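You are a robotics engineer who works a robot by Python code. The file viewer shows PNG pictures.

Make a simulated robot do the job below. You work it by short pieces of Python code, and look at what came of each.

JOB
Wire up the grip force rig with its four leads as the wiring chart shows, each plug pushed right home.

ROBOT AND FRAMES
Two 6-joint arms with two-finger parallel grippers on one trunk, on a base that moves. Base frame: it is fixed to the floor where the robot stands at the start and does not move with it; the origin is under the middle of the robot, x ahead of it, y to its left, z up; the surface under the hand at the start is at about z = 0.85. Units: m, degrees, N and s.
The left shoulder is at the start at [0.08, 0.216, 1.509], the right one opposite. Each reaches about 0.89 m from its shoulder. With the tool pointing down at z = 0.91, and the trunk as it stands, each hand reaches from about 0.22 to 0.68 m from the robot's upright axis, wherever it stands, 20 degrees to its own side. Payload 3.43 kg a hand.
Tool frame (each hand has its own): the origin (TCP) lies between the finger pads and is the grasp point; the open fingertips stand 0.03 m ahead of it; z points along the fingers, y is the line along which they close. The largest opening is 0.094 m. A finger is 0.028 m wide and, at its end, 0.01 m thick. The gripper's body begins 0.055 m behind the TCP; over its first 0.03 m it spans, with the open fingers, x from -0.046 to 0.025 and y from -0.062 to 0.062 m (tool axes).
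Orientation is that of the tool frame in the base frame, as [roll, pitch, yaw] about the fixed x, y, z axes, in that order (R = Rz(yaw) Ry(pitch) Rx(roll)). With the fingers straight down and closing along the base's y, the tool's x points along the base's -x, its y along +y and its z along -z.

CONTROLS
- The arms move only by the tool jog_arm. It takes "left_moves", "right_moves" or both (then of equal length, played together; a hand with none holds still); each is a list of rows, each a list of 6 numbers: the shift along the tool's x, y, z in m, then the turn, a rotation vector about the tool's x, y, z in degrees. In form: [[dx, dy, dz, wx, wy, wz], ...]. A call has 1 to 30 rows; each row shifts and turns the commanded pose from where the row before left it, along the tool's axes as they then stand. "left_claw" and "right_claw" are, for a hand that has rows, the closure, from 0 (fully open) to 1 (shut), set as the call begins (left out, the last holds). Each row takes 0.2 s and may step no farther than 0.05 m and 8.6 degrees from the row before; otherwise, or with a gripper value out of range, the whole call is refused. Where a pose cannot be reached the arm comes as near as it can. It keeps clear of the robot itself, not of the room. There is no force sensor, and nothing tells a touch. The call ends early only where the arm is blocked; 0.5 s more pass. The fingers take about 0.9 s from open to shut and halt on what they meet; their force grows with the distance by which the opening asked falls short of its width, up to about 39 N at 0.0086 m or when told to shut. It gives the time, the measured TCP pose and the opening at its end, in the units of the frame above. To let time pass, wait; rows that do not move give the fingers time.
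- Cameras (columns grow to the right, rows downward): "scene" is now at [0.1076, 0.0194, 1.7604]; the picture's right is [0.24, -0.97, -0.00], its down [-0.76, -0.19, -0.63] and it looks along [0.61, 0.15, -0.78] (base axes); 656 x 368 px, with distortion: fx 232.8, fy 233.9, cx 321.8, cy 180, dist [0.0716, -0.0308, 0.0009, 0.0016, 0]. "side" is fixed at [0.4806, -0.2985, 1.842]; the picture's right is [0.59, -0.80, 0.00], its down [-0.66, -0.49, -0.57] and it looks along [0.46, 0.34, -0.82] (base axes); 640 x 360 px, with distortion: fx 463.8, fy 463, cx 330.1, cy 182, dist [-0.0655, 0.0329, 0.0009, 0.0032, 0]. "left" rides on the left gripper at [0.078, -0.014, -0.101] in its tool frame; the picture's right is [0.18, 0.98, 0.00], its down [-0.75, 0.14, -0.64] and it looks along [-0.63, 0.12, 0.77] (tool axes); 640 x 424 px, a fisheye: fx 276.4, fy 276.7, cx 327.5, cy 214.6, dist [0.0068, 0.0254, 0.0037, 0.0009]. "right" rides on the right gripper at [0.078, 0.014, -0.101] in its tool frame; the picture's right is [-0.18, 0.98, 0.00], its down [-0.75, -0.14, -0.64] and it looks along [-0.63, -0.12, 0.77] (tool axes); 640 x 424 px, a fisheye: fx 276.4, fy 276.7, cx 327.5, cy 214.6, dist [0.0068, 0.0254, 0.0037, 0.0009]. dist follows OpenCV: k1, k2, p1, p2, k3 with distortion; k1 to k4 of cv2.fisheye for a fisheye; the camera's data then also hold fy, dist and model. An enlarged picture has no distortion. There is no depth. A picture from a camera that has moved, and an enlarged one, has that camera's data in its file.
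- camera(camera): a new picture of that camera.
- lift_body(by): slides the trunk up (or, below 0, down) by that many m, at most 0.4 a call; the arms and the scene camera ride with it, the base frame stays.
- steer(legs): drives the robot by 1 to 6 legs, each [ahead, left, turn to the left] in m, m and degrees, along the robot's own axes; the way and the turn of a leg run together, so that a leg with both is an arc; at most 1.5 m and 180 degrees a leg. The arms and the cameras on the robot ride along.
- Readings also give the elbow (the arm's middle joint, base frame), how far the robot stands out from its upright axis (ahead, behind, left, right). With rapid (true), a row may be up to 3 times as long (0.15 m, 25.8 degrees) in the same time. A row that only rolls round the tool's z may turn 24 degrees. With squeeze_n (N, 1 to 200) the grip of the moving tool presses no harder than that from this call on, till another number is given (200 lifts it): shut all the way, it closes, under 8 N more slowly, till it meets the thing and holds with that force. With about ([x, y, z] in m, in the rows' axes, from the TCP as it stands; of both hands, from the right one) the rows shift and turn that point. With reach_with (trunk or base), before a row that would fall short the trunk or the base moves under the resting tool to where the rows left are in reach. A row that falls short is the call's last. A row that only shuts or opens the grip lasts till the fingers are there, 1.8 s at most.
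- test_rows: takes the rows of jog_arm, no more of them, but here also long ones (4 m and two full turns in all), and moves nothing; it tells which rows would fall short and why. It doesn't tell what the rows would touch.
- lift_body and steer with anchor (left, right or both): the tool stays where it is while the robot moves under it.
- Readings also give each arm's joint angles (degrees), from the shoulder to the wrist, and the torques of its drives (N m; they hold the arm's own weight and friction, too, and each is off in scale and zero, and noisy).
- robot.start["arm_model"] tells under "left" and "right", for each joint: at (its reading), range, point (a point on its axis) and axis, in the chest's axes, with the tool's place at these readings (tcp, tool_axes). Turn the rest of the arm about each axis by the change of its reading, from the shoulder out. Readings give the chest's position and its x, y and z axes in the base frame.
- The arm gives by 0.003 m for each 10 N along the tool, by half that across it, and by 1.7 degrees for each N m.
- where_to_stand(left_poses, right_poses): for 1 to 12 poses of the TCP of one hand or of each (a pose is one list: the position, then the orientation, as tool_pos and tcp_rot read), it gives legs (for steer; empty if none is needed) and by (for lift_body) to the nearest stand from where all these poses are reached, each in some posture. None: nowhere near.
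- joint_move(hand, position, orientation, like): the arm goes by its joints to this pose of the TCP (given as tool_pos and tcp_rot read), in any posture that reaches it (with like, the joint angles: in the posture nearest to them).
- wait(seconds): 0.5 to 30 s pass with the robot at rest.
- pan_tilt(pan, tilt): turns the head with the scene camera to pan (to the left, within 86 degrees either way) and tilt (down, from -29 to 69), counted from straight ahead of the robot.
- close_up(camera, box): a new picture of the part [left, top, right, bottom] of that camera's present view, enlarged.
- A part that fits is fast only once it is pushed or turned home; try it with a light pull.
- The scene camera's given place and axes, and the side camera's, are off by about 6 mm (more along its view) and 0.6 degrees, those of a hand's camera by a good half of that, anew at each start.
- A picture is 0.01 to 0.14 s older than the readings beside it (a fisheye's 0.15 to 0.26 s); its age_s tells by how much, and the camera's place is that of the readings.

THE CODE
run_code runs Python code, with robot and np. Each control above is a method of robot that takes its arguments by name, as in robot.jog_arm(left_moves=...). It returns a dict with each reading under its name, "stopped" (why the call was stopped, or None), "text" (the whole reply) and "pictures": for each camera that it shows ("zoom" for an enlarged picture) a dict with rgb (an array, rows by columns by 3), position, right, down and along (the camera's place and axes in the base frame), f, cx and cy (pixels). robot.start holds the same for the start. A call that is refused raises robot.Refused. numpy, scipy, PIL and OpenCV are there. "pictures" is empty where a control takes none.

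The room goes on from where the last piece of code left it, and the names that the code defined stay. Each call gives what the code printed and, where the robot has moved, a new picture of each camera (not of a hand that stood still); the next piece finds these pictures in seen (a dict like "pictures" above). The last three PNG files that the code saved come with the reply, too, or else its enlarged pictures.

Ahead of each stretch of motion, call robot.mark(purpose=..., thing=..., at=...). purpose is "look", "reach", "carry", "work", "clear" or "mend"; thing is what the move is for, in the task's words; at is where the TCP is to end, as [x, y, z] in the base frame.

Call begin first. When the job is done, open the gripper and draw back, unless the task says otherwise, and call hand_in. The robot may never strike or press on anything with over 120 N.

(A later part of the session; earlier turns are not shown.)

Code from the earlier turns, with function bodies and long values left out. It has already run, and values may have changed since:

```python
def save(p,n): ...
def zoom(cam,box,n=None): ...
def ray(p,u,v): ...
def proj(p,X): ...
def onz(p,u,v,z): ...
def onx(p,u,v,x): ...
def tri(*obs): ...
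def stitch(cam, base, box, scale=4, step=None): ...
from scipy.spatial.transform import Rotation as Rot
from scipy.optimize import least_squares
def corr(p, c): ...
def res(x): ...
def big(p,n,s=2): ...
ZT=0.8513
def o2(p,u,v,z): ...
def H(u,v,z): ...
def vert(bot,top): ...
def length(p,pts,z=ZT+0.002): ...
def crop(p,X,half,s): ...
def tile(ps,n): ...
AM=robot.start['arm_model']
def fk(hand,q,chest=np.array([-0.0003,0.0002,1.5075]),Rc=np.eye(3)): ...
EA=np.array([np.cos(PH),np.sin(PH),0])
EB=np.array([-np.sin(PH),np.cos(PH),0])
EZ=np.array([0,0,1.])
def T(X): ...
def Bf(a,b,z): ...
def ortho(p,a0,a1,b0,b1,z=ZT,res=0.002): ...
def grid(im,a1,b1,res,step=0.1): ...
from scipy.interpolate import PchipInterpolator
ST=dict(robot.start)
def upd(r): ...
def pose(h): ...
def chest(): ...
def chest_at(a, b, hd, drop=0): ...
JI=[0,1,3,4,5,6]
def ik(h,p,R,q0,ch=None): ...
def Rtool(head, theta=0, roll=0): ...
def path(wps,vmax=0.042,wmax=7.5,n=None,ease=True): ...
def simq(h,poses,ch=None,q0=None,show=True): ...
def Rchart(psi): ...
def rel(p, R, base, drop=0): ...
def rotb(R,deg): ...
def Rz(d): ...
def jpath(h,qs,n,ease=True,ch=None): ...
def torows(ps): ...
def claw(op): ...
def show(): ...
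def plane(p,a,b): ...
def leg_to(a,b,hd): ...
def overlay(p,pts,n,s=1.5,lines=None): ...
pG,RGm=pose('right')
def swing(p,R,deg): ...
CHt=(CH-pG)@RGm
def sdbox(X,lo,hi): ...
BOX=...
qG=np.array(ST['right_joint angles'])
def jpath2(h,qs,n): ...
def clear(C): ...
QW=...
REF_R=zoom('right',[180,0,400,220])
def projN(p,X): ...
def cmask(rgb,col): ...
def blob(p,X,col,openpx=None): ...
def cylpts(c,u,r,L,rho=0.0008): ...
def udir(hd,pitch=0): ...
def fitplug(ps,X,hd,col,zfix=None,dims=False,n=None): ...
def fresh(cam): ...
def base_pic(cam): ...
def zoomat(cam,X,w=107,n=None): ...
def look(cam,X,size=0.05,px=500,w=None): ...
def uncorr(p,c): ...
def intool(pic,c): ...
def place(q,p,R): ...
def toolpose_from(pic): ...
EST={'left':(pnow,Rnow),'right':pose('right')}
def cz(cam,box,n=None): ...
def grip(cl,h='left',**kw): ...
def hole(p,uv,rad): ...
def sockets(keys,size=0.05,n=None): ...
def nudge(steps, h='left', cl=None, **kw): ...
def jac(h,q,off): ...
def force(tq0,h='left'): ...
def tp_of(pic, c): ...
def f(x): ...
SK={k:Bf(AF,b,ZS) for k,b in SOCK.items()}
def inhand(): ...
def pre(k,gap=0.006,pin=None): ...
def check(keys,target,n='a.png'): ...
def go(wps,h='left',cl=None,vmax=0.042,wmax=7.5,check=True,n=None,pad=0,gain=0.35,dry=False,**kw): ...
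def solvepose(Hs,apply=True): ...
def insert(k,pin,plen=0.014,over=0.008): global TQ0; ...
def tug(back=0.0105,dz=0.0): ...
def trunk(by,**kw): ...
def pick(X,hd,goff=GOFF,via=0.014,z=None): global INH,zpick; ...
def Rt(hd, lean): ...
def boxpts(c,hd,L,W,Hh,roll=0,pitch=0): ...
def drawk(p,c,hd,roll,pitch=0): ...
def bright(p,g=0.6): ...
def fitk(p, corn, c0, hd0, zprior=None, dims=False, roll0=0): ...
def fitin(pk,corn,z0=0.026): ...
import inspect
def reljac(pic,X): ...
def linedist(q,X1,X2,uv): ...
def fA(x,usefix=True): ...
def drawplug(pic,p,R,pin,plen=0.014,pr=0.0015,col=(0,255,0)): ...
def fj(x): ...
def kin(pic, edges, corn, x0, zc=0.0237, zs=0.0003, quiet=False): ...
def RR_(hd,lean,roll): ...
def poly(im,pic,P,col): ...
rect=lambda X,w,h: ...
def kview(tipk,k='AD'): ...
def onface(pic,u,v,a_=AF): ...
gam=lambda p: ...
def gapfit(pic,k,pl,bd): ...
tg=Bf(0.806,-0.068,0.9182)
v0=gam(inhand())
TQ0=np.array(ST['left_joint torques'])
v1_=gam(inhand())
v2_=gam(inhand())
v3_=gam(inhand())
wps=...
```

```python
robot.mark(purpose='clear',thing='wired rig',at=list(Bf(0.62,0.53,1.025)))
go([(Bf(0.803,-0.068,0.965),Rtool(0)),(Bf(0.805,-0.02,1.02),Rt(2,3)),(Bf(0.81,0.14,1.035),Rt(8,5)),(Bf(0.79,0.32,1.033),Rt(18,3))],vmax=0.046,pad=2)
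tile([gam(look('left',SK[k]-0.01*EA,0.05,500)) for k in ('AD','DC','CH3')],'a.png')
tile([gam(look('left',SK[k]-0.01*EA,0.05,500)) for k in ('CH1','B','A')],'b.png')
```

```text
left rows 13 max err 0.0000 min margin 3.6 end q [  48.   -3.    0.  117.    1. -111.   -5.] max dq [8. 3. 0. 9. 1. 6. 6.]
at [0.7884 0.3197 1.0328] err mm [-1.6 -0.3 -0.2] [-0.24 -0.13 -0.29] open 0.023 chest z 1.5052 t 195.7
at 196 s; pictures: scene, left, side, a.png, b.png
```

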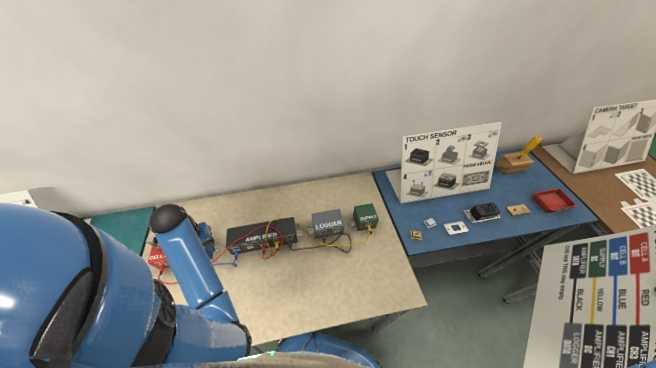

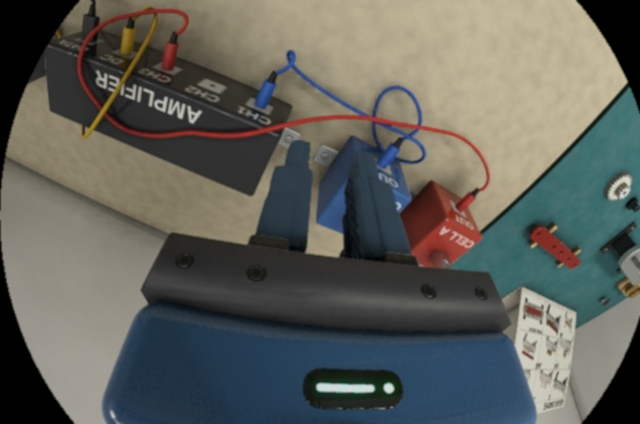

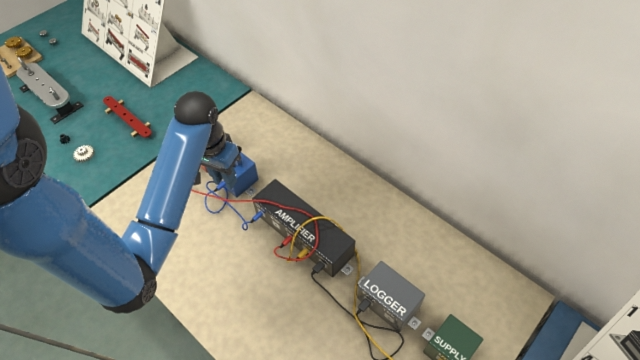

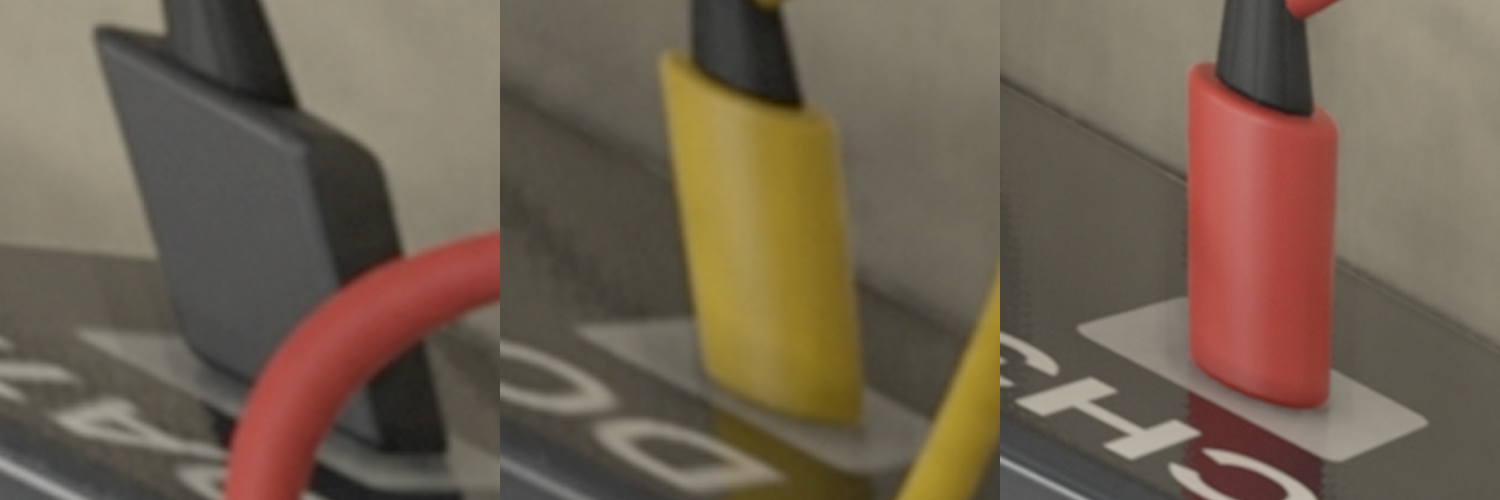

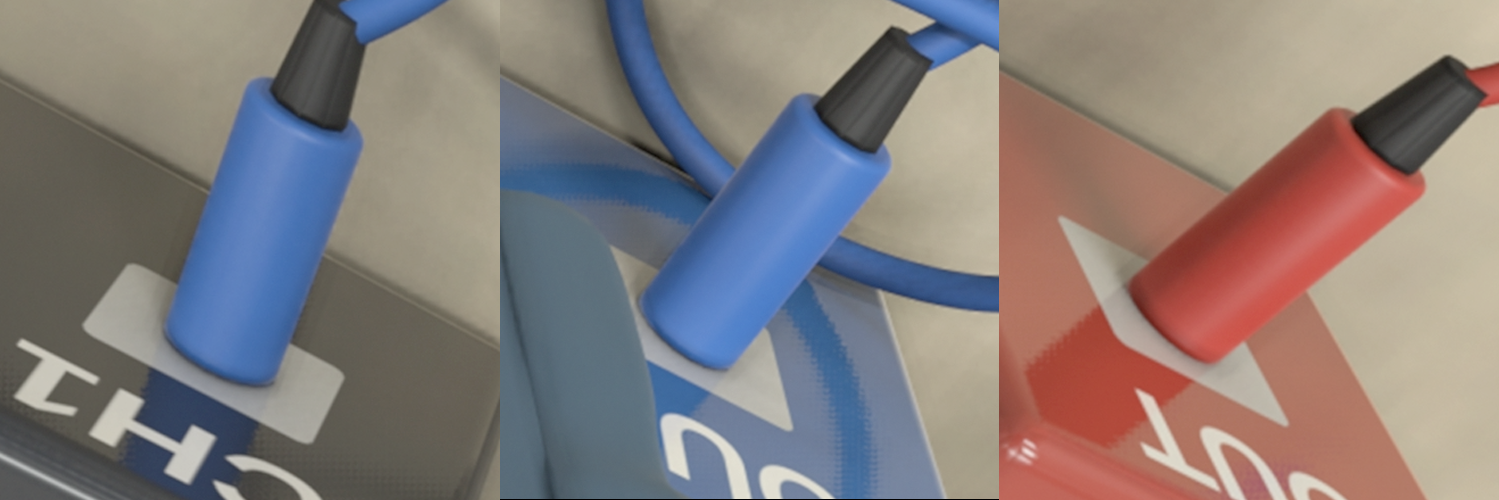

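```python
robot.mark(purpose='clear',thing='wired rig',at=list(Bf(0.60,0.55,1.02)))
go([(Bf(0.725,0.455,1.03),Rt(32,1)),(Bf(0.60,0.55,1.02),Rt(45,0))],vmax=0.046,cl=0.0)
v=look('side',Bf(0.77,0.15,0.88),0.75,1200); 
fp=[Bf(a_,b_,ZT) for a_,b_ in ((0.579,-0.078),(0.769,-0.078),(0.769,0.342),(0.579,0.342))]
im=v['rgb'].copy(); poly(im,v,fp,(255,0,255)); poly(im,v,[x_-0.03*EA for x_ in fp],(0,255,0)); save(dict(rgb=im),'a.png')
v2=look('scene',Bf(0.75,0.15,0.88),0.75,1200); im=v2['rgb'].copy(); poly(im,v2,fp,(255,0,255)); poly(im,v2,[x_-0.03*EA for x_ in fp],(0,255,0)); save(dict(rgb=im),'b.png')
show()
```

```text
left rows 9 max err 0.0000 min margin 2.6 end q [  97.    5.    0.  106.    0. -111.  -27.] max dq [7. 1. 0. 2. 0. 1. 3.]
at [0.5977 0.55   1.0204] err mm [-2.3 -0.   0.4] [ 0.07 -0.35 -0.05] open 0.094 chest z 1.5052 t 197.8
left T [0.5977 0.55   1.0204] open 0.094 q [  97.4    4.4    0.   106.3    0.4 -110.4  -27.5]
right T [ 0.4034 -0.7281  1.2237] open 0.0069 q [  67.8   30.4    0.    98.5   40.8 -109.8  -17.5]
chest [0.3211 0.0297 1.5052] hd -24.92 base [0.3244, -0.0013, -30.3] t 197.8
at 198 s; pictures: scene, left, side, a.png, b.png
```

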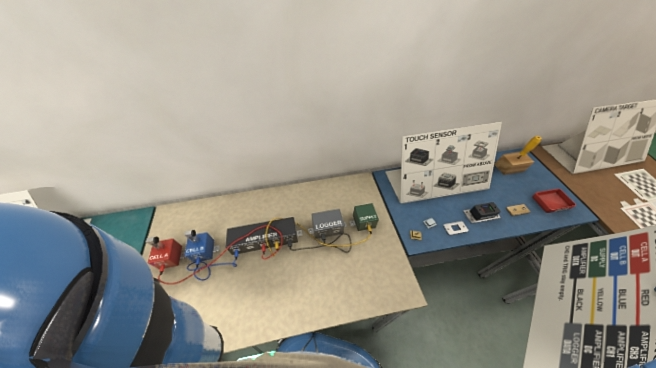

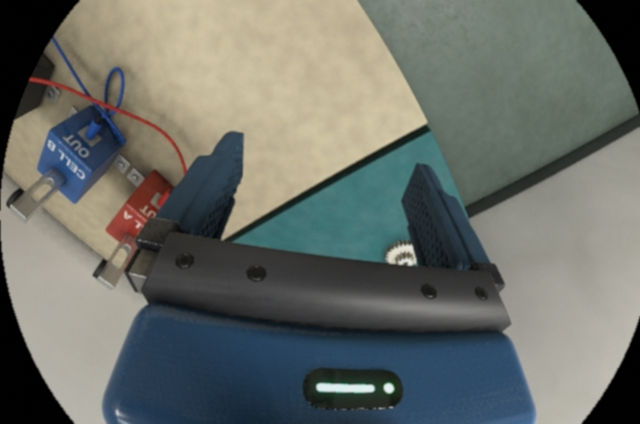

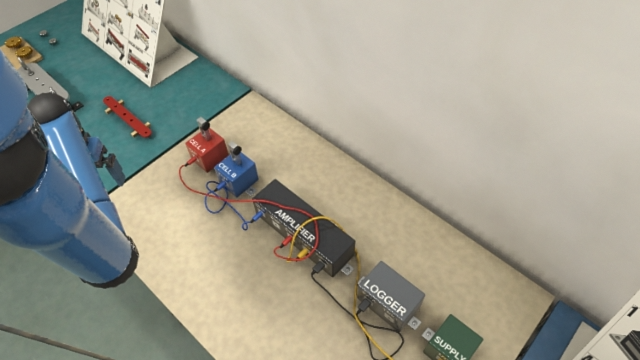

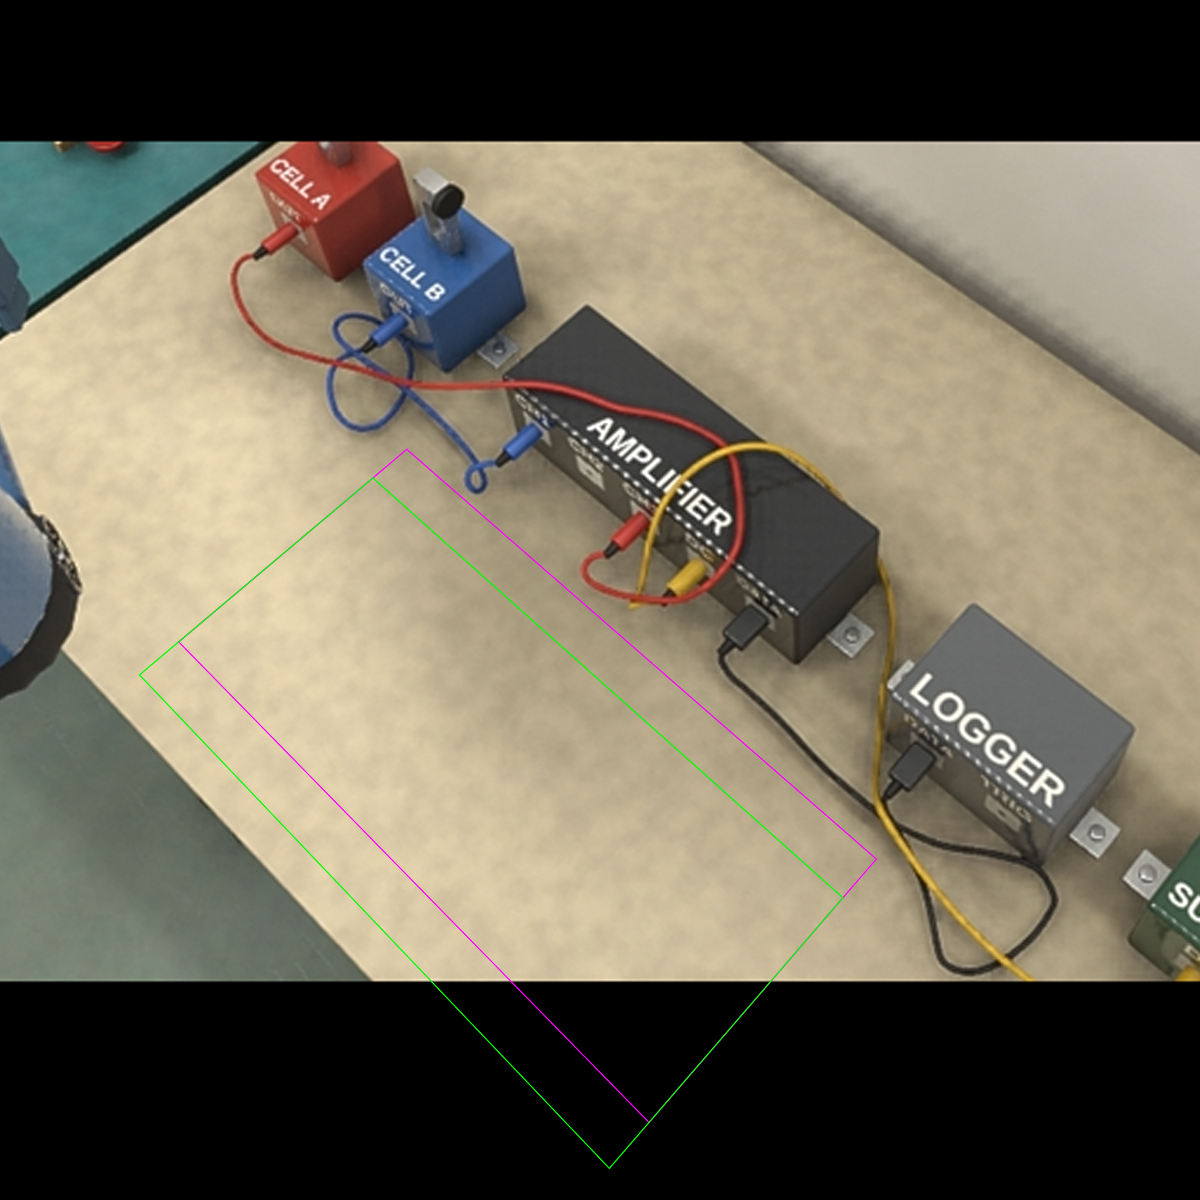

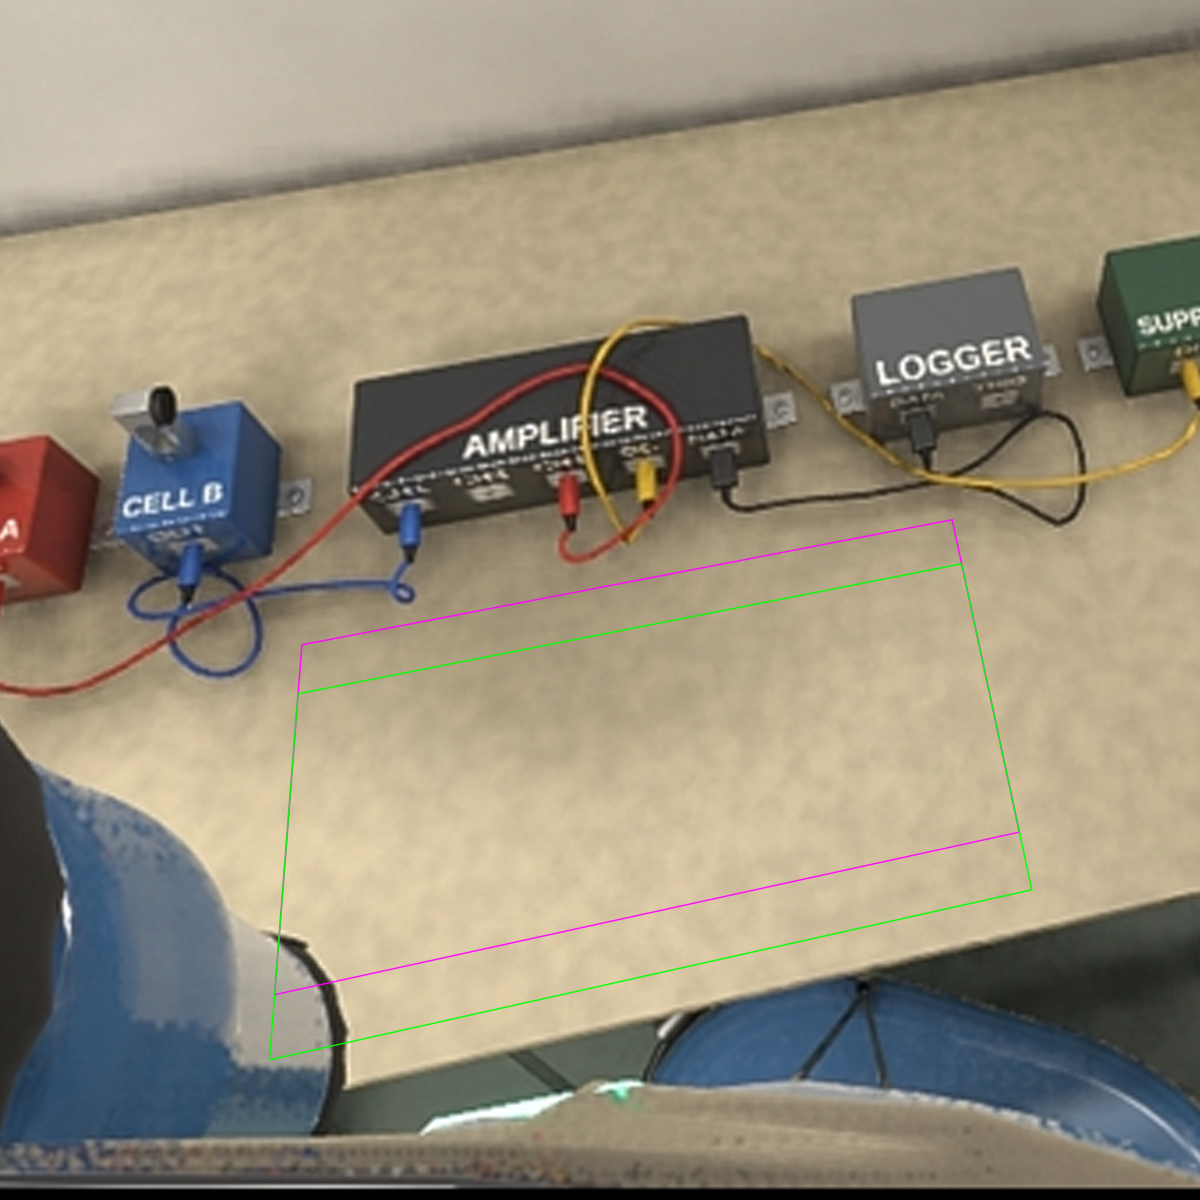

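```python
c,Rc=chest(); print('fk qG',T(fk('right',qG,c,Rc)[1]),T(pG))
qr=np.array(ST['right_joint angles']); print('fk now',T(fk('right',qr,c,Rc)[1]),T(pose('right')[0]),T(EST['right'][0]))
BOX['cab_top']=([0.80,0.05,0.85],[0.93,0.33,0.975]); BOX['cab_front']=([0.76,-0.27,0.85],[0.83,0.36,0.915]); BOX['cab_blk']=([0.73,-0.19,0.85],[0.83,-0.09,0.90])
pS_=pG-0.02*EA
def segd(P,A,B):
    t=np.clip((P-A)@(B-A)/((B-A)@(B-A)),0,1); return np.linalg.norm(P-(A+t[:,None]*(B-A)),axis=1).min()
Lp=fk('left',np.array(ST['left_joint angles']),c,Rc); Lj=list(Lp[0])+[Lp[1]]
CH=np.array(CHt); G=CH.reshape(11,4,3); CHd=np.vstack([CH]+[G[:,0]*(1-t)+G[:,1]*t for t in(0.25,0.5,0.75)])
def rep(ps):
    for i,(p,R) in enumerate(ps):
        W=p+CHd@R.T; C=np.array([T(x_) for x_ in W]); d=clear(C); k=sorted(d,key=d.get)[:3]
        dl=min(segd(W,Lj[j],Lj[j+1]) for j in range(1,7)); tr=np.hypot(C[:,0]-0.321,C[:,1]-0.03).min()
        print(i,T(p).round(3),'zmin %.3f'%C[:,2].min(),[(x_,round(d[x_],3)) for x_ in k],'left %.2f trunk %.2f'%(dl,tr))
qH,e,m=ik('right',pS_+0.03*EZ,RGm,qG); print(qH.round(1),e,m)
qH2,e,m=ik('right',pS_,RGm,qG); print(qH2.round(1),e,m)
QB=[qr]+[np.array(q_,float) for q_ in QW[-2:0:-1]]+[qH]
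rows,ps_=jpath2('right',QB,30); rep(ps_)
```

```text
fk qG [0.7252 0.1346 1.1142] [0.726  0.1355 1.1107]
fk now [ 0.4036 -0.7279  1.2247] [ 0.4034 -0.7281  1.2237] [ 0.4032 -0.7283  1.2248]
[ -49.    31.6    0.    77.8   47.7 -111.5  -39. ] 8.739794460494406e-10 3.4871922348211513
[ -49.    30.6    0.    73.9   46.5 -108.2  -42.7] 6.201206753420397e-10 6.759457885986137
0 [ 0.404 -0.728  1.225] zmin 0.945 [('blue', 0.109), ('sens', 0.12), ('table', 0.245)] left 0.79 trunk 0.53
1 [ 0.415 -0.724  1.225] zmin 0.946 [('blue', 0.102), ('sens', 0.107), ('table', 0.239)] left 0.79 trunk 0.52
2 [ 0.437 -0.715  1.225] zmin 0.948 [('sens', 0.082), ('blue', 0.092), ('table', 0.226)] left 0.78 trunk 0.52
3 [ 0.468 -0.701  1.225] zmin 0.946 [('sens', 0.051), ('blue', 0.09), ('table', 0.207)] left 0.77 trunk 0.52
4 [ 0.503 -0.683  1.226] zmin 0.945 [('sens', 0.032), ('blue', 0.092), ('table', 0.186)] left 0.76 trunk 0.51
5 [ 0.536 -0.661  1.226] zmin 0.944 [('sens', 0.034), ('blue', 0.093), ('table', 0.166)] left 0.75 trunk 0.50
6 [ 0.568 -0.638  1.227] zmin 0.943 [('sens', 0.035), ('blue', 0.093), ('table', 0.146)] left 0.73 trunk 0.49
7 [ 0.598 -0.612  1.227] zmin 0.942 [('sens', 0.036), ('blue', 0.092), ('bch', 0.122)] left 0.72 trunk 0.48
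8 [ 0.626 -0.584  1.228] zmin 0.941 [('sens', 0.043), ('blue', 0.093), ('bch', 0.099)] left 0.70 trunk 0.47
9 [ 0.652 -0.554  1.228] zmin 0.940 [('sens', 0.049), ('bch', 0.08), ('blue', 0.092)] left 0.69 trunk 0.46
10 [ 0.675 -0.521  1.228] zmin 0.940 [('sens', 0.059), ('bch', 0.064), ('blue', 0.093)] left 0.67 trunk 0.45
11 [ 0.695 -0.486  1.229] zmin 0.939 [('sens', 0.06), ('bch', 0.065), ('table', 0.09)] left 0.65 trunk 0.43
12 [ 0.712 -0.45   1.229] zmin 0.938 [('bch', 0.051), ('sup', 0.056), ('sens', 0.064)] left 0.63 trunk 0.42
13 [ 0.728 -0.414  1.229] zmin 0.938 [('bch', 0.037), ('sup', 0.038), ('cab_front', 0.049)] left 0.61 trunk 0.40
14 [ 0.741 -0.378  1.229] zmin 0.938 [('bch', 0.034), ('sup', 0.037), ('cab_front', 0.043)] left 0.58 trunk 0.39
15 [ 0.754 -0.342  1.229] zmin 0.938 [('sup', 0.039), ('cab_front', 0.043), ('log', 0.053)] left 0.56 trunk 0.38
16 [ 0.766 -0.305  1.229] zmin 0.938 [('log', 0.038), ('cab_front', 0.042), ('sup', 0.046)] left 0.54 trunk 0.37
17 [ 0.777 -0.267  1.228] zmin 0.938 [('log', 0.036), ('cab_front', 0.041), ('sup', 0.044)] left 0.51 trunk 0.36
18 [ 0.786 -0.228  1.228] zmin 0.937 [('log', 0.036), ('cab_front', 0.04), ('sup', 0.051)] left 0.49 trunk 0.35
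19 [ 0.792 -0.189  1.227] zmin 0.937 [('cab_top', 0.016), ('log', 0.038), ('cab_front', 0.039)] left 0.46 trunk 0.35
20 [ 0.794 -0.149  1.227] zmin 0.937 [('cab_top', -0.011), ('amp', 0.035), ('cab_front', 0.038)] left 0.43 trunk 0.34
21 [ 0.795 -0.11   1.228] zmin 0.937 [('cab_top', -0.014), ('amp', 0.036), ('cab_front', 0.039)] left 0.40 trunk 0.33
22 [ 0.794 -0.07   1.23 ] zmin 0.938 [('cab_top', -0.013), ('amp', 0.038), ('cab_front', 0.042)] left 0.37 trunk 0.33
23 [ 0.788 -0.03   1.231] zmin 0.937 [('cab_top', -0.011), ('amp', 0.04), ('cab_front', 0.041)] left 0.34 trunk 0.33
24 [0.778 0.008 1.227] zmin 0.934 [('cab_top', -0.007), ('cab_front', 0.041), ('amp', 0.045)] left 0.31 trunk 0.32
25 [0.762 0.045 1.218] zmin 0.926 [('cab_top', -0.013), ('cab_front', 0.038), ('amp', 0.039)] left 0.27 trunk 0.31
26 [0.739 0.085 1.208] zmin 0.916 [('cab_top', -0.014), ('cab_front', 0.034), ('amp', 0.035)] left 0.22 trunk 0.30
27 [0.716 0.116 1.195] zmin 0.904 [('cab_top', -0.019), ('cab_front', 0.022), ('amp', 0.031)] left 0.17 trunk 0.29
28 [0.706 0.127 1.177] zmin 0.892 [('cab_front', 0.004), ('cab_top', 0.008), ('cab_blk', 0.022)] left 0.15 trunk 0.27
29 [0.706 0.133 1.154] zmin 0.884 [('cab_front', -0.006), ('cab_blk', 0.013), ('table', 0.033)] left 0.15 trunk 0.25
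30 [0.706 0.135 1.141] zmin 0.881 [('cab_front', 0.011), ('cab_blk', 0.013), ('table', 0.03)] left 0.15 trunk 0.24
at 198 s; pictures: none, as the robot has not moved
```

```python
BOX['cab_top']=([0.835,0.05,0.85],[0.93,0.33,0.972]); BOX['cab_mid']=([0.785,0.05,0.85],[0.84,0.42,0.948]); BOX['cab_front']=([0.762,-0.27,0.85],[0.83,0.36,0.905])
up_t=RGm.T@EZ
def tilt(R): return np.degrees(np.arccos(np.clip((R@up_t)[2],-1,1)))
print([round(tilt(R),1) for p,R in ps_])
RTm=np.array([EA,EB,EZ])
# denser base outline of the chart
base=np.vstack([G[:,1],G[:,2],G[:,3]]+[G[[0,-1],1]*(1-t)+G[[0,-1],3]*t for t in(0.25,0.75)]); CHs=np.vstack([base,G[:,0]])
rg=np.array(AM['right']['range'])[JI]
N=16
def qpath(x):
    Q=np.vstack([qr[JI],x.reshape(-1,6),qH[JI]]); return Q
def cost(x):
    Q=qpath(x); r=[]; Pp=[]
    Qd=np.vstack([Q,(Q[1:]+Q[:-1])/2]); 
    for i,q6 in enumerate(Qd):
        q=np.zeros(7); q[JI]=q6; _,p,R=fk('right',q,c,Rc); C=(p+CHs@R.T)@RTm.T; d=clear(C)
        s_=(i if i<len(Q) else i-len(Q)+0.5)/(len(Q)-1); need=0.032 if s_<0.9 else 0.012
        r+=[max(0,need-v)/0.002 for v in d.values()]
        r.append(max(0,0.24-np.hypot(C[:,0]-0.321,C[:,1]-0.03).min())/0.003); r.append(max(0,tilt(R)-16)/1.0); r.append(tilt(R)/40)
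        r.append(max(0,abs(q6[4])-112.5)/0.2)
        if i<len(Q): Pp.append(p)
    r+=list((np.diff(Q,2,axis=0)/1.5).ravel())+list((np.diff(Q,axis=0)/12).ravel())+list((np.diff(np.array(Pp),2,axis=0)/0.012).ravel())
    return np.array(r)
QBa=np.array(QB)[:,JI]; s0=np.r_[0,np.cumsum(np.linalg.norm(np.diff(QBa,axis=0),axis=1))]; x0=PchipInterpolator(s0,QBa)(np.linspace(0,s0[-1],11))[1:-1].ravel()
import time; t0=time.time(); s=least_squares(cost,x0,max_nfev=25); print(time.time()-t0,s.cost)
Q=qpath(s.x); print(Q.round(0)); QB2=[np.insert(q_,2,0) for q_ in Q]
rows,ps_=jpath2('right',QB2,30); rep(ps_); print([round(tilt(R),1) for p,R in ps_])
```

```text
[np.float64(8.1), np.float64(8.1), np.float64(8.0), np.float64(8.0), np.float64(7.9), np.float64(8.0), np.float64(8.0), np.float64(8.0), np.float64(8.1), np.float64(8.1), np.float64(8.1), np.float64(8.2), np.float64(8.2), np.float64(8.2), np.float64(8.3), np.float64(8.3), np.float64(8.3), np.float64(8.3), np.float64(8.4), np.float64(8.5), np.float64(8.6), np.float64(9.2), np.float64(9.8), np.float64(10.4), np.float64(10.5), np.float64(10.2), np.float64(10.7), np.float64(10.6), np.float64(8.5), np.float64(3.3), np.float64(0.0)]
18.994433164596558 63.103216993190756
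[[  68.   30.   98.   41. -110.  -18.]
 [  55.   27.  105.   45. -112.  -16.]
 [  41.   26.  110.   50. -112.  -14.]
 [  27.   25.  114.   53. -113.  -14.]
 [  13.   25.  115.   57. -113.  -13.]
 [  -0.   26.  115.   60. -113.  -14.]
 [ -13.   28.  112.   62. -113.  -16.]
 [ -25.   30.  107.   63. -112.  -19.]
 [ -35.   31.   99.   61. -113.  -24.]
 [ -43.   31.   89.   56. -113.  -30.]
 [ -49.   32.   78.   48. -112.  -39.]]
0 [ 0.404 -0.728  1.225] zmin 0.945 [('blue', 0.109), ('sens', 0.12), ('table', 0.245)] left 0.79 trunk 0.53
1 [ 0.415 -0.723  1.225] zmin 0.947 [('blue', 0.102), ('sens', 0.107), ('table', 0.238)] left 0.79 trunk 0.52
2 [ 0.437 -0.713  1.227] zmin 0.950 [('sens', 0.082), ('blue', 0.095), ('table', 0.224)] left 0.78 trunk 0.52
3 [ 0.467 -0.697  1.23 ] zmin 0.951 [('sens', 0.054), ('blue', 0.097), ('table', 0.205)] left 0.77 trunk 0.51
4 [ 0.501 -0.676  1.234] zmin 0.952 [('sens', 0.045), ('blue', 0.103), ('table', 0.184)] left 0.75 trunk 0.50
5 [ 0.535 -0.654  1.238] zmin 0.954 [('sens', 0.051), ('blue', 0.109), ('table', 0.164)] left 0.74 trunk 0.49
6 [ 0.566 -0.629  1.243] zmin 0.956 [('sens', 0.057), ('blue', 0.114), ('table', 0.147)] left 0.72 trunk 0.48
7 [ 0.596 -0.602  1.248] zmin 0.957 [('sens', 0.064), ('blue', 0.117), ('bch', 0.13)] left 0.71 trunk 0.48
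8 [ 0.624 -0.574  1.253] zmin 0.960 [('sens', 0.079), ('bch', 0.109), ('blue', 0.121)] left 0.69 trunk 0.47
9 [ 0.65  -0.544  1.259] zmin 0.962 [('sens', 0.085), ('bch', 0.092), ('table', 0.117)] left 0.67 trunk 0.46
10 [ 0.674 -0.512  1.264] zmin 0.964 [('bch', 0.079), ('sens', 0.099), ('table', 0.114)] left 0.65 trunk 0.45
11 [ 0.696 -0.478  1.27 ] zmin 0.967 [('bch', 0.077), ('sens', 0.1), ('sup', 0.112)] left 0.64 trunk 0.44
12 [ 0.716 -0.444  1.276] zmin 0.969 [('bch', 0.065), ('sup', 0.098), ('sens', 0.107)] left 0.62 trunk 0.43
13 [ 0.733 -0.407  1.282] zmin 0.972 [('bch', 0.049), ('sup', 0.098), ('cab_front', 0.108)] left 0.59 trunk 0.42
14 [ 0.747 -0.37   1.287] zmin 0.975 [('bch', 0.069), ('sup', 0.103), ('cab_front', 0.109)] left 0.57 trunk 0.41
15 [ 0.759 -0.332  1.291] zmin 0.977 [('wall', 0.105), ('sup', 0.111), ('cab_front', 0.112)] left 0.54 trunk 0.40
16 [ 0.769 -0.293  1.295] zmin 0.979 [('wall', 0.097), ('cab_blk', 0.113), ('log', 0.114)] left 0.51 trunk 0.38
17 [ 0.775 -0.253  1.299] zmin 0.981 [('wall', 0.093), ('cab_blk', 0.116), ('sup', 0.117)] left 0.47 trunk 0.37
18 [ 0.779 -0.213  1.302] zmin 0.983 [('wall', 0.096), ('cab_top', 0.112), ('sup', 0.113)] left 0.44 trunk 0.36
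19 [ 0.781 -0.173  1.304] zmin 0.984 [('cab_top', 0.098), ('wall', 0.105), ('sup', 0.109)] left 0.40 trunk 0.35
20 [ 0.78  -0.132  1.304] zmin 0.984 [('cab_top', 0.1), ('cab_front', 0.101), ('sup', 0.106)] left 0.36 trunk 0.33
21 [ 0.777 -0.092  1.303] zmin 0.983 [('cab_front', 0.097), ('cab_top', 0.097), ('sup', 0.102)] left 0.32 trunk 0.32
22 [ 0.772 -0.052  1.299] zmin 0.980 [('cab_top', 0.09), ('cab_front', 0.092), ('log', 0.098)] left 0.28 trunk 0.31
23 [ 0.764 -0.013  1.292] zmin 0.975 [('cab_top', 0.081), ('cab_front', 0.086), ('log', 0.09)] left 0.24 trunk 0.30
24 [0.755 0.025 1.28 ] zmin 0.967 [('cab_top', 0.059), ('cab_front', 0.076), ('cab_mid', 0.079)] left 0.21 trunk 0.28
25 [0.744 0.059 1.262] zmin 0.955 [('cab_top', 0.044), ('cab_mid', 0.054), ('cab_front', 0.06)] left 0.18 trunk 0.27
26 [0.732 0.088 1.236] zmin 0.939 [('cab_mid', 0.024), ('cab_top', 0.039), ('cab_front', 0.041)] left 0.15 trunk 0.25
27 [0.721 0.111 1.205] zmin 0.921 [('cab_mid', 0.012), ('cab_front', 0.023), ('cab_blk', 0.028)] left 0.14 trunk 0.24
28 [0.713 0.126 1.176] zmin 0.902 [('cab_front', 0.011), ('cab_mid', 0.016), ('cab_blk', 0.019)] left 0.14 trunk 0.24
29 [0.708 0.133 1.153] zmin 0.888 [('cab_front', 0.007), ('cab_blk', 0.016), ('cab_mid', 0.03)] left 0.15 trunk 0.24
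30 [0.706 0.135 1.141] zmin 0.881 [('cab_blk', 0.013), ('cab_front', 0.013), ('table', 0.03)] left 0.15 trunk 0.24
[np.float64(8.1), np.float64(7.9), np.float64(7.6), np.float64(7.3), np.float64(7.2), np.float64(7.2), np.float64(7.4), np.float64(7.8), np.float64(8.4), np.float64(9.2), np.float64(10.0), np.float64(10.8), np.float64(11.7), np.float64(12.6), np.float64(13.4), np.float64(14.0), np.float64(14.6), np.float64(15.3), np.float64(15.9), np.float64(16.3), np.float64(16.4), np.float64(16.4), np.float64(16.3), np.float64(15.8), np.float64(14.6), np.float64(12.9), np.float64(10.3), np.float64(7.1), np.float64(4.0), np.float64(1.4), np.float64(0.0)]
at 198 s; pictures: none, as the robot has not moved
```

```python
src=inspect.getsource(cost).replace('tilt(R)-16','tilt(R)-12'); exec(src)
s=least_squares(cost,s.x,max_nfev=20); print(s.cost)
Q=qpath(s.x); print(Q.round(0)); QB2=[np.insert(q_,2,0) for q_ in Q]
rows,ps_=jpath2('right',QB2,30); rep(ps_); print([float(round(tilt(R),1)) for p,R in ps_])
A=np.array(rows); print(np.linalg.norm(A[:,:3],axis=1).max(),np.linalg.norm(A[:,3:],axis=1).max())
print(robot.test_rows(right_moves=np.array(rows).tolist())['text'])
o=simq('right',ps_)
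pr,Rr=pose('right'); print('start diff',(ps_[0][0]-pr)*1000,np.degrees(Rot.from_matrix(ps_[0][1]@Rr.T).as_rotvec()),np.degrees(Rot.from_matrix(ps_[0][1]@EST['right'][1].T).as_rotvec()))
```

```text
63.18211466663744
[[  68.   30.   98.   41. -110.  -18.]
 [  55.   29.  102.   47. -112.  -15.]
 [  41.   28.  105.   53. -112.  -13.]
 [  27.   29.  107.   57. -113.  -11.]
 [  13.   30.  107.   61. -113.  -10.]
 [  -0.   31.  106.   63. -113.  -10.]
 [ -13.   33.  103.   64. -113.  -12.]
 [ -25.   34.   99.   64. -113.  -15.]
 [ -35.   34.   93.   62. -113.  -21.]
 [ -43.   33.   86.   57. -113.  -29.]
 [ -49.   32.   78.   48. -112.  -39.]]
0 [ 0.404 -0.728  1.225] zmin 0.945 [('blue', 0.109), ('sens', 0.12), ('table', 0.245)] left 0.79 trunk 0.53
1 [ 0.415 -0.723  1.226] zmin 0.948 [('blue', 0.102), ('sens', 0.106), ('table', 0.238)] left 0.79 trunk 0.52
2 [ 0.438 -0.714  1.228] zmin 0.952 [('sens', 0.08), ('blue', 0.096), ('table', 0.223)] left 0.78 trunk 0.52
3 [ 0.47  -0.699  1.232] zmin 0.955 [('sens', 0.052), ('blue', 0.101), ('table', 0.203)] left 0.76 trunk 0.51
4 [ 0.506 -0.679  1.236] zmin 0.958 [('sens', 0.051), ('blue', 0.109), ('table', 0.182)] left 0.75 trunk 0.50
5 [ 0.541 -0.658  1.242] zmin 0.962 [('sens', 0.06), ('blue', 0.116), ('table', 0.164)] left 0.73 trunk 0.49
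6 [ 0.575 -0.634  1.248] zmin 0.966 [('sens', 0.068), ('blue', 0.123), ('bch', 0.147)] left 0.71 trunk 0.48
7 [ 0.606 -0.608  1.253] zmin 0.970 [('sens', 0.08), ('bch', 0.124), ('blue', 0.129)] left 0.70 trunk 0.47
8 [ 0.636 -0.579  1.259] zmin 0.974 [('sens', 0.087), ('bch', 0.104), ('table', 0.131)] left 0.68 trunk 0.46
9 [ 0.664 -0.549  1.265] zmin 0.978 [('bch', 0.087), ('sens', 0.095), ('table', 0.129)] left 0.66 trunk 0.45
10 [ 0.69  -0.517  1.272] zmin 0.983 [('bch', 0.084), ('sens', 0.098), ('table', 0.131)] left 0.64 trunk 0.44
11 [ 0.713 -0.484  1.277] zmin 0.987 [('bch', 0.068), ('sens', 0.102), ('sup', 0.116)] left 0.62 trunk 0.43
12 [ 0.735 -0.449  1.282] zmin 0.991 [('bch', 0.049), ('sup', 0.109), ('sens', 0.114)] left 0.59 trunk 0.42
13 [ 0.754 -0.412  1.287] zmin 0.994 [('bch', 0.041), ('sup', 0.115), ('cab_front', 0.123)] left 0.57 trunk 0.41
14 [ 0.77  -0.374  1.292] zmin 0.998 [('bch', 0.087), ('wall', 0.107), ('sup', 0.117)] left 0.54 trunk 0.39
15 [ 0.783 -0.335  1.297] zmin 1.000 [('wall', 0.095), ('sup', 0.119), ('cab_front', 0.127)] left 0.51 trunk 0.38
16 [ 0.793 -0.295  1.3  ] zmin 1.002 [('wall', 0.089), ('sup', 0.117), ('cab_front', 0.126)] left 0.48 trunk 0.37
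17 [ 0.801 -0.254  1.302] zmin 1.004 [('wall', 0.088), ('sup', 0.111), ('log', 0.128)] left 0.45 trunk 0.35
18 [ 0.806 -0.213  1.304] zmin 1.005 [('wall', 0.093), ('sup', 0.11), ('cab_top', 0.114)] left 0.41 trunk 0.34
19 [ 0.808 -0.171  1.305] zmin 1.006 [('wall', 0.102), ('cab_top', 0.106), ('sup', 0.109)] left 0.38 trunk 0.33
20 [ 0.807 -0.13   1.305] zmin 1.005 [('cab_front', 0.106), ('cab_top', 0.107), ('sup', 0.108)] left 0.34 trunk 0.31
21 [ 0.804 -0.089  1.303] zmin 1.003 [('cab_top', 0.094), ('cab_front', 0.101), ('log', 0.105)] left 0.31 trunk 0.30
22 [ 0.797 -0.048  1.299] zmin 0.999 [('cab_top', 0.091), ('cab_front', 0.096), ('cab_blk', 0.099)] left 0.27 trunk 0.29
23 [ 0.786 -0.008  1.292] zmin 0.992 [('cab_top', 0.071), ('cab_front', 0.088), ('cab_blk', 0.092)] left 0.24 trunk 0.28
24 [0.774 0.03  1.281] zmin 0.982 [('cab_top', 0.054), ('cab_mid', 0.073), ('cab_front', 0.078)] left 0.21 trunk 0.27
25 [0.76  0.065 1.265] zmin 0.969 [('cab_top', 0.045), ('cab_mid', 0.053), ('cab_front', 0.065)] left 0.18 trunk 0.26
26 [0.744 0.094 1.239] zmin 0.948 [('cab_mid', 0.025), ('cab_top', 0.037), ('cab_front', 0.046)] left 0.15 trunk 0.25
27 [0.728 0.115 1.207] zmin 0.924 [('cab_mid', 0.013), ('cab_front', 0.027), ('cab_blk', 0.032)] left 0.15 trunk 0.24
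28 [0.716 0.128 1.177] zmin 0.904 [('cab_front', 0.013), ('cab_mid', 0.017), ('cab_blk', 0.021)] left 0.14 trunk 0.24
29 [0.709 0.134 1.153] zmin 0.889 [('cab_front', 0.007), ('cab_blk', 0.016), ('cab_mid', 0.03)] left 0.15 trunk 0.24
30 [0.706 0.135 1.141] zmin 0.881 [('cab_blk', 0.013), ('cab_front', 0.013), ('table', 0.03)] left 0.15 trunk 0.24
[8.1, 7.7, 7.1, 6.3, 5.6, 5.3, 5.3, 5.7, 6.2, 7.0, 7.9, 8.6, 9.2, 9.9, 10.6, 11.2, 11.6, 11.9, 12.1, 12.4, 12.5, 12.5, 12.5, 12.4, 11.9, 11.1, 9.2, 6.7, 3.9, 1.4, 0.0]
0.04213984253299083 5.7720246195063085
every row is in reach
right rows 30 max err 0.0000 min margin 2.4 end q [ -49.   32.    0.   78.   48. -112.  -39.] max dq [5. 1. 0. 4. 4. 0. 4.]
start diff [0.2682 0.1372 0.9625] [ 0.077   0.0117 -0.0112] [-0.1404  0.0124  0.0362]
at 198 s; pictures: scene, side
```

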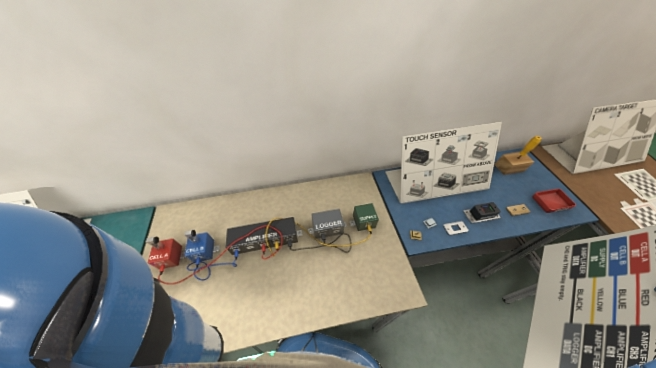

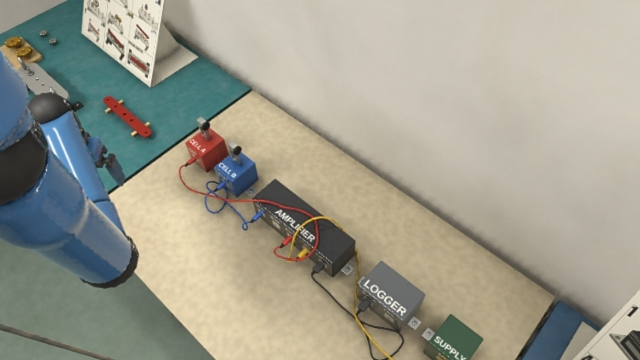

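```python
nb=cz('scene',[385,110,535,215]); 
Pn=[Bf(0.92,-0.435,ZT),Bf(0.92+0.15,-0.435,ZT+0.26),Bf(0.92+0.15,-0.85,ZT+0.26),Bf(0.92,-0.85,ZT)]
im=nb['rgb'].copy(); poly(im,nb,Pn,(255,0,255)); big(dict(rgb=im),'a.png',1.6)
_,psf=jpath2('right',QB2,150)
edge=lambda A,B,n=25:[A*(1-t)+B*t for t in np.linspace(0,1,n)]
CHf=np.array(edge(G[0,3],G[-1,3],45)+edge(G[0,1],G[-1,1],45)+edge(G[0,0],G[-1,0],45)+sum([edge(G[i,0],G[i,1])+edge(G[i,1],G[i,3]) for i in(0,-1)],[]))
res={}
for i,(p,R) in enumerate(psf):
    for k,v in clear((p+CHf@R.T)@RTm.T).items():
        if v<res.get(k,(9,0))[0]: res[k]=(round(v,3),i//5)
print(res)
```

```text
{'table': (0.03, 30), 'amp': (0.058, 28), 'log': (0.078, 27), 'sup': (0.107, 20), 'cB': (0.059, 28), 'cA': (0.148, 28), 'pB': (0.067, 27), 'pA': (0.174, 27), 'blue': (0.096, 1), 'sens': (0.047, 2), 'wall': (0.088, 17), 'cab_top': (0.034, 27), 'cab_front': (0.005, 29), 'cab_blk': (0.013, 30), 'cab_mid': (0.008, 28), 'bch': (0.038, 12)}
at 198 s; pictures: a.png
```

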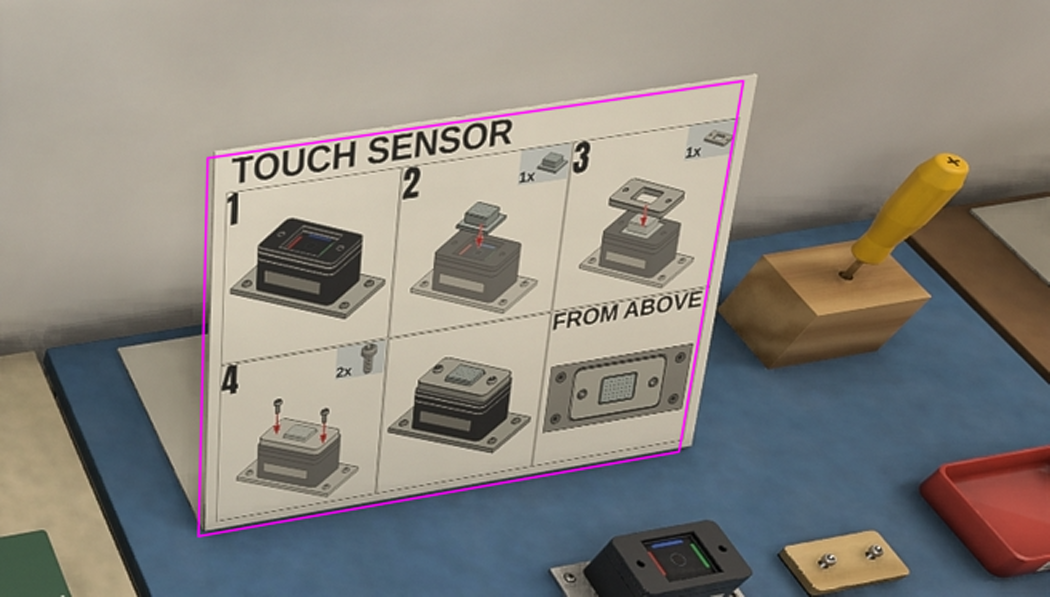

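```python
robot.mark(purpose='carry',thing='wiring chart back to its place',at=list(pS_))
r=upd(robot.jog_arm(right_moves=np.array(rows).tolist())); print(r['stopped'],r['text'][:200])
pr,Rr=pose('right'); print(T(pr),T(pr-ps_[-1][0])*1000,np.degrees(T(Rot.from_matrix(Rr@RGm.T).as_rotvec())),ST['right_opening'])
EST['right']=(0.5*(pr+ps_[-1][0]),Rot.from_rotvec(0.5*Rot.from_matrix(Rr@RGm.T).as_rotvec()).as_matrix()@RGm)
z=zoom('right',[180,0,400,220]); tile([REF_R,z],'a.png')
v=look('side',Bf(0.70,0.13,0.92),0.75,1200); W=pr+CH@Rr.T; Wg=W.reshape(11,4,3)
im=v['rgb'].copy(); poly(im,v,[Wg[0,1],Wg[0,3],Wg[-1,3],Wg[-1,1]],(255,0,255)); poly(im,v,[Wg[0,1],Wg[0,0],Wg[-1,0],Wg[-1,1]],(0,255,0)); save(dict(rgb=im),'b.png')
print([T(x_).round(4) for x_ in (Wg[0,1],Wg[0,3],Wg[-1,3],Wg[-1,1])])
```

```text
None t: 204.4
left_tool_pos: [0.6487, 0.4898, 1.0201]
left_tcp_rot: [-179.9, 0.3, -140.6]
left_opening: 0.094
left_joint angles: [97.3, 4.4, 0.0, 106.2, 0.2, -110.4, -27.4]
left_joint torques: [0.87, 7.18,
[0.7079 0.1347 1.1377] [ 1.8868 -0.7236 -3.    ] [ 0.0944 -0.0331 -0.7   ] 0.0069
[array([ 0.5581, -0.076 ,  0.8779]), array([ 0.7488, -0.0783,  0.878 ]), array([0.754 , 0.3412, 0.8787]), array([0.5633, 0.3435, 0.8786])]
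at 204 s; pictures: scene, right, side, a.png, b.png
```

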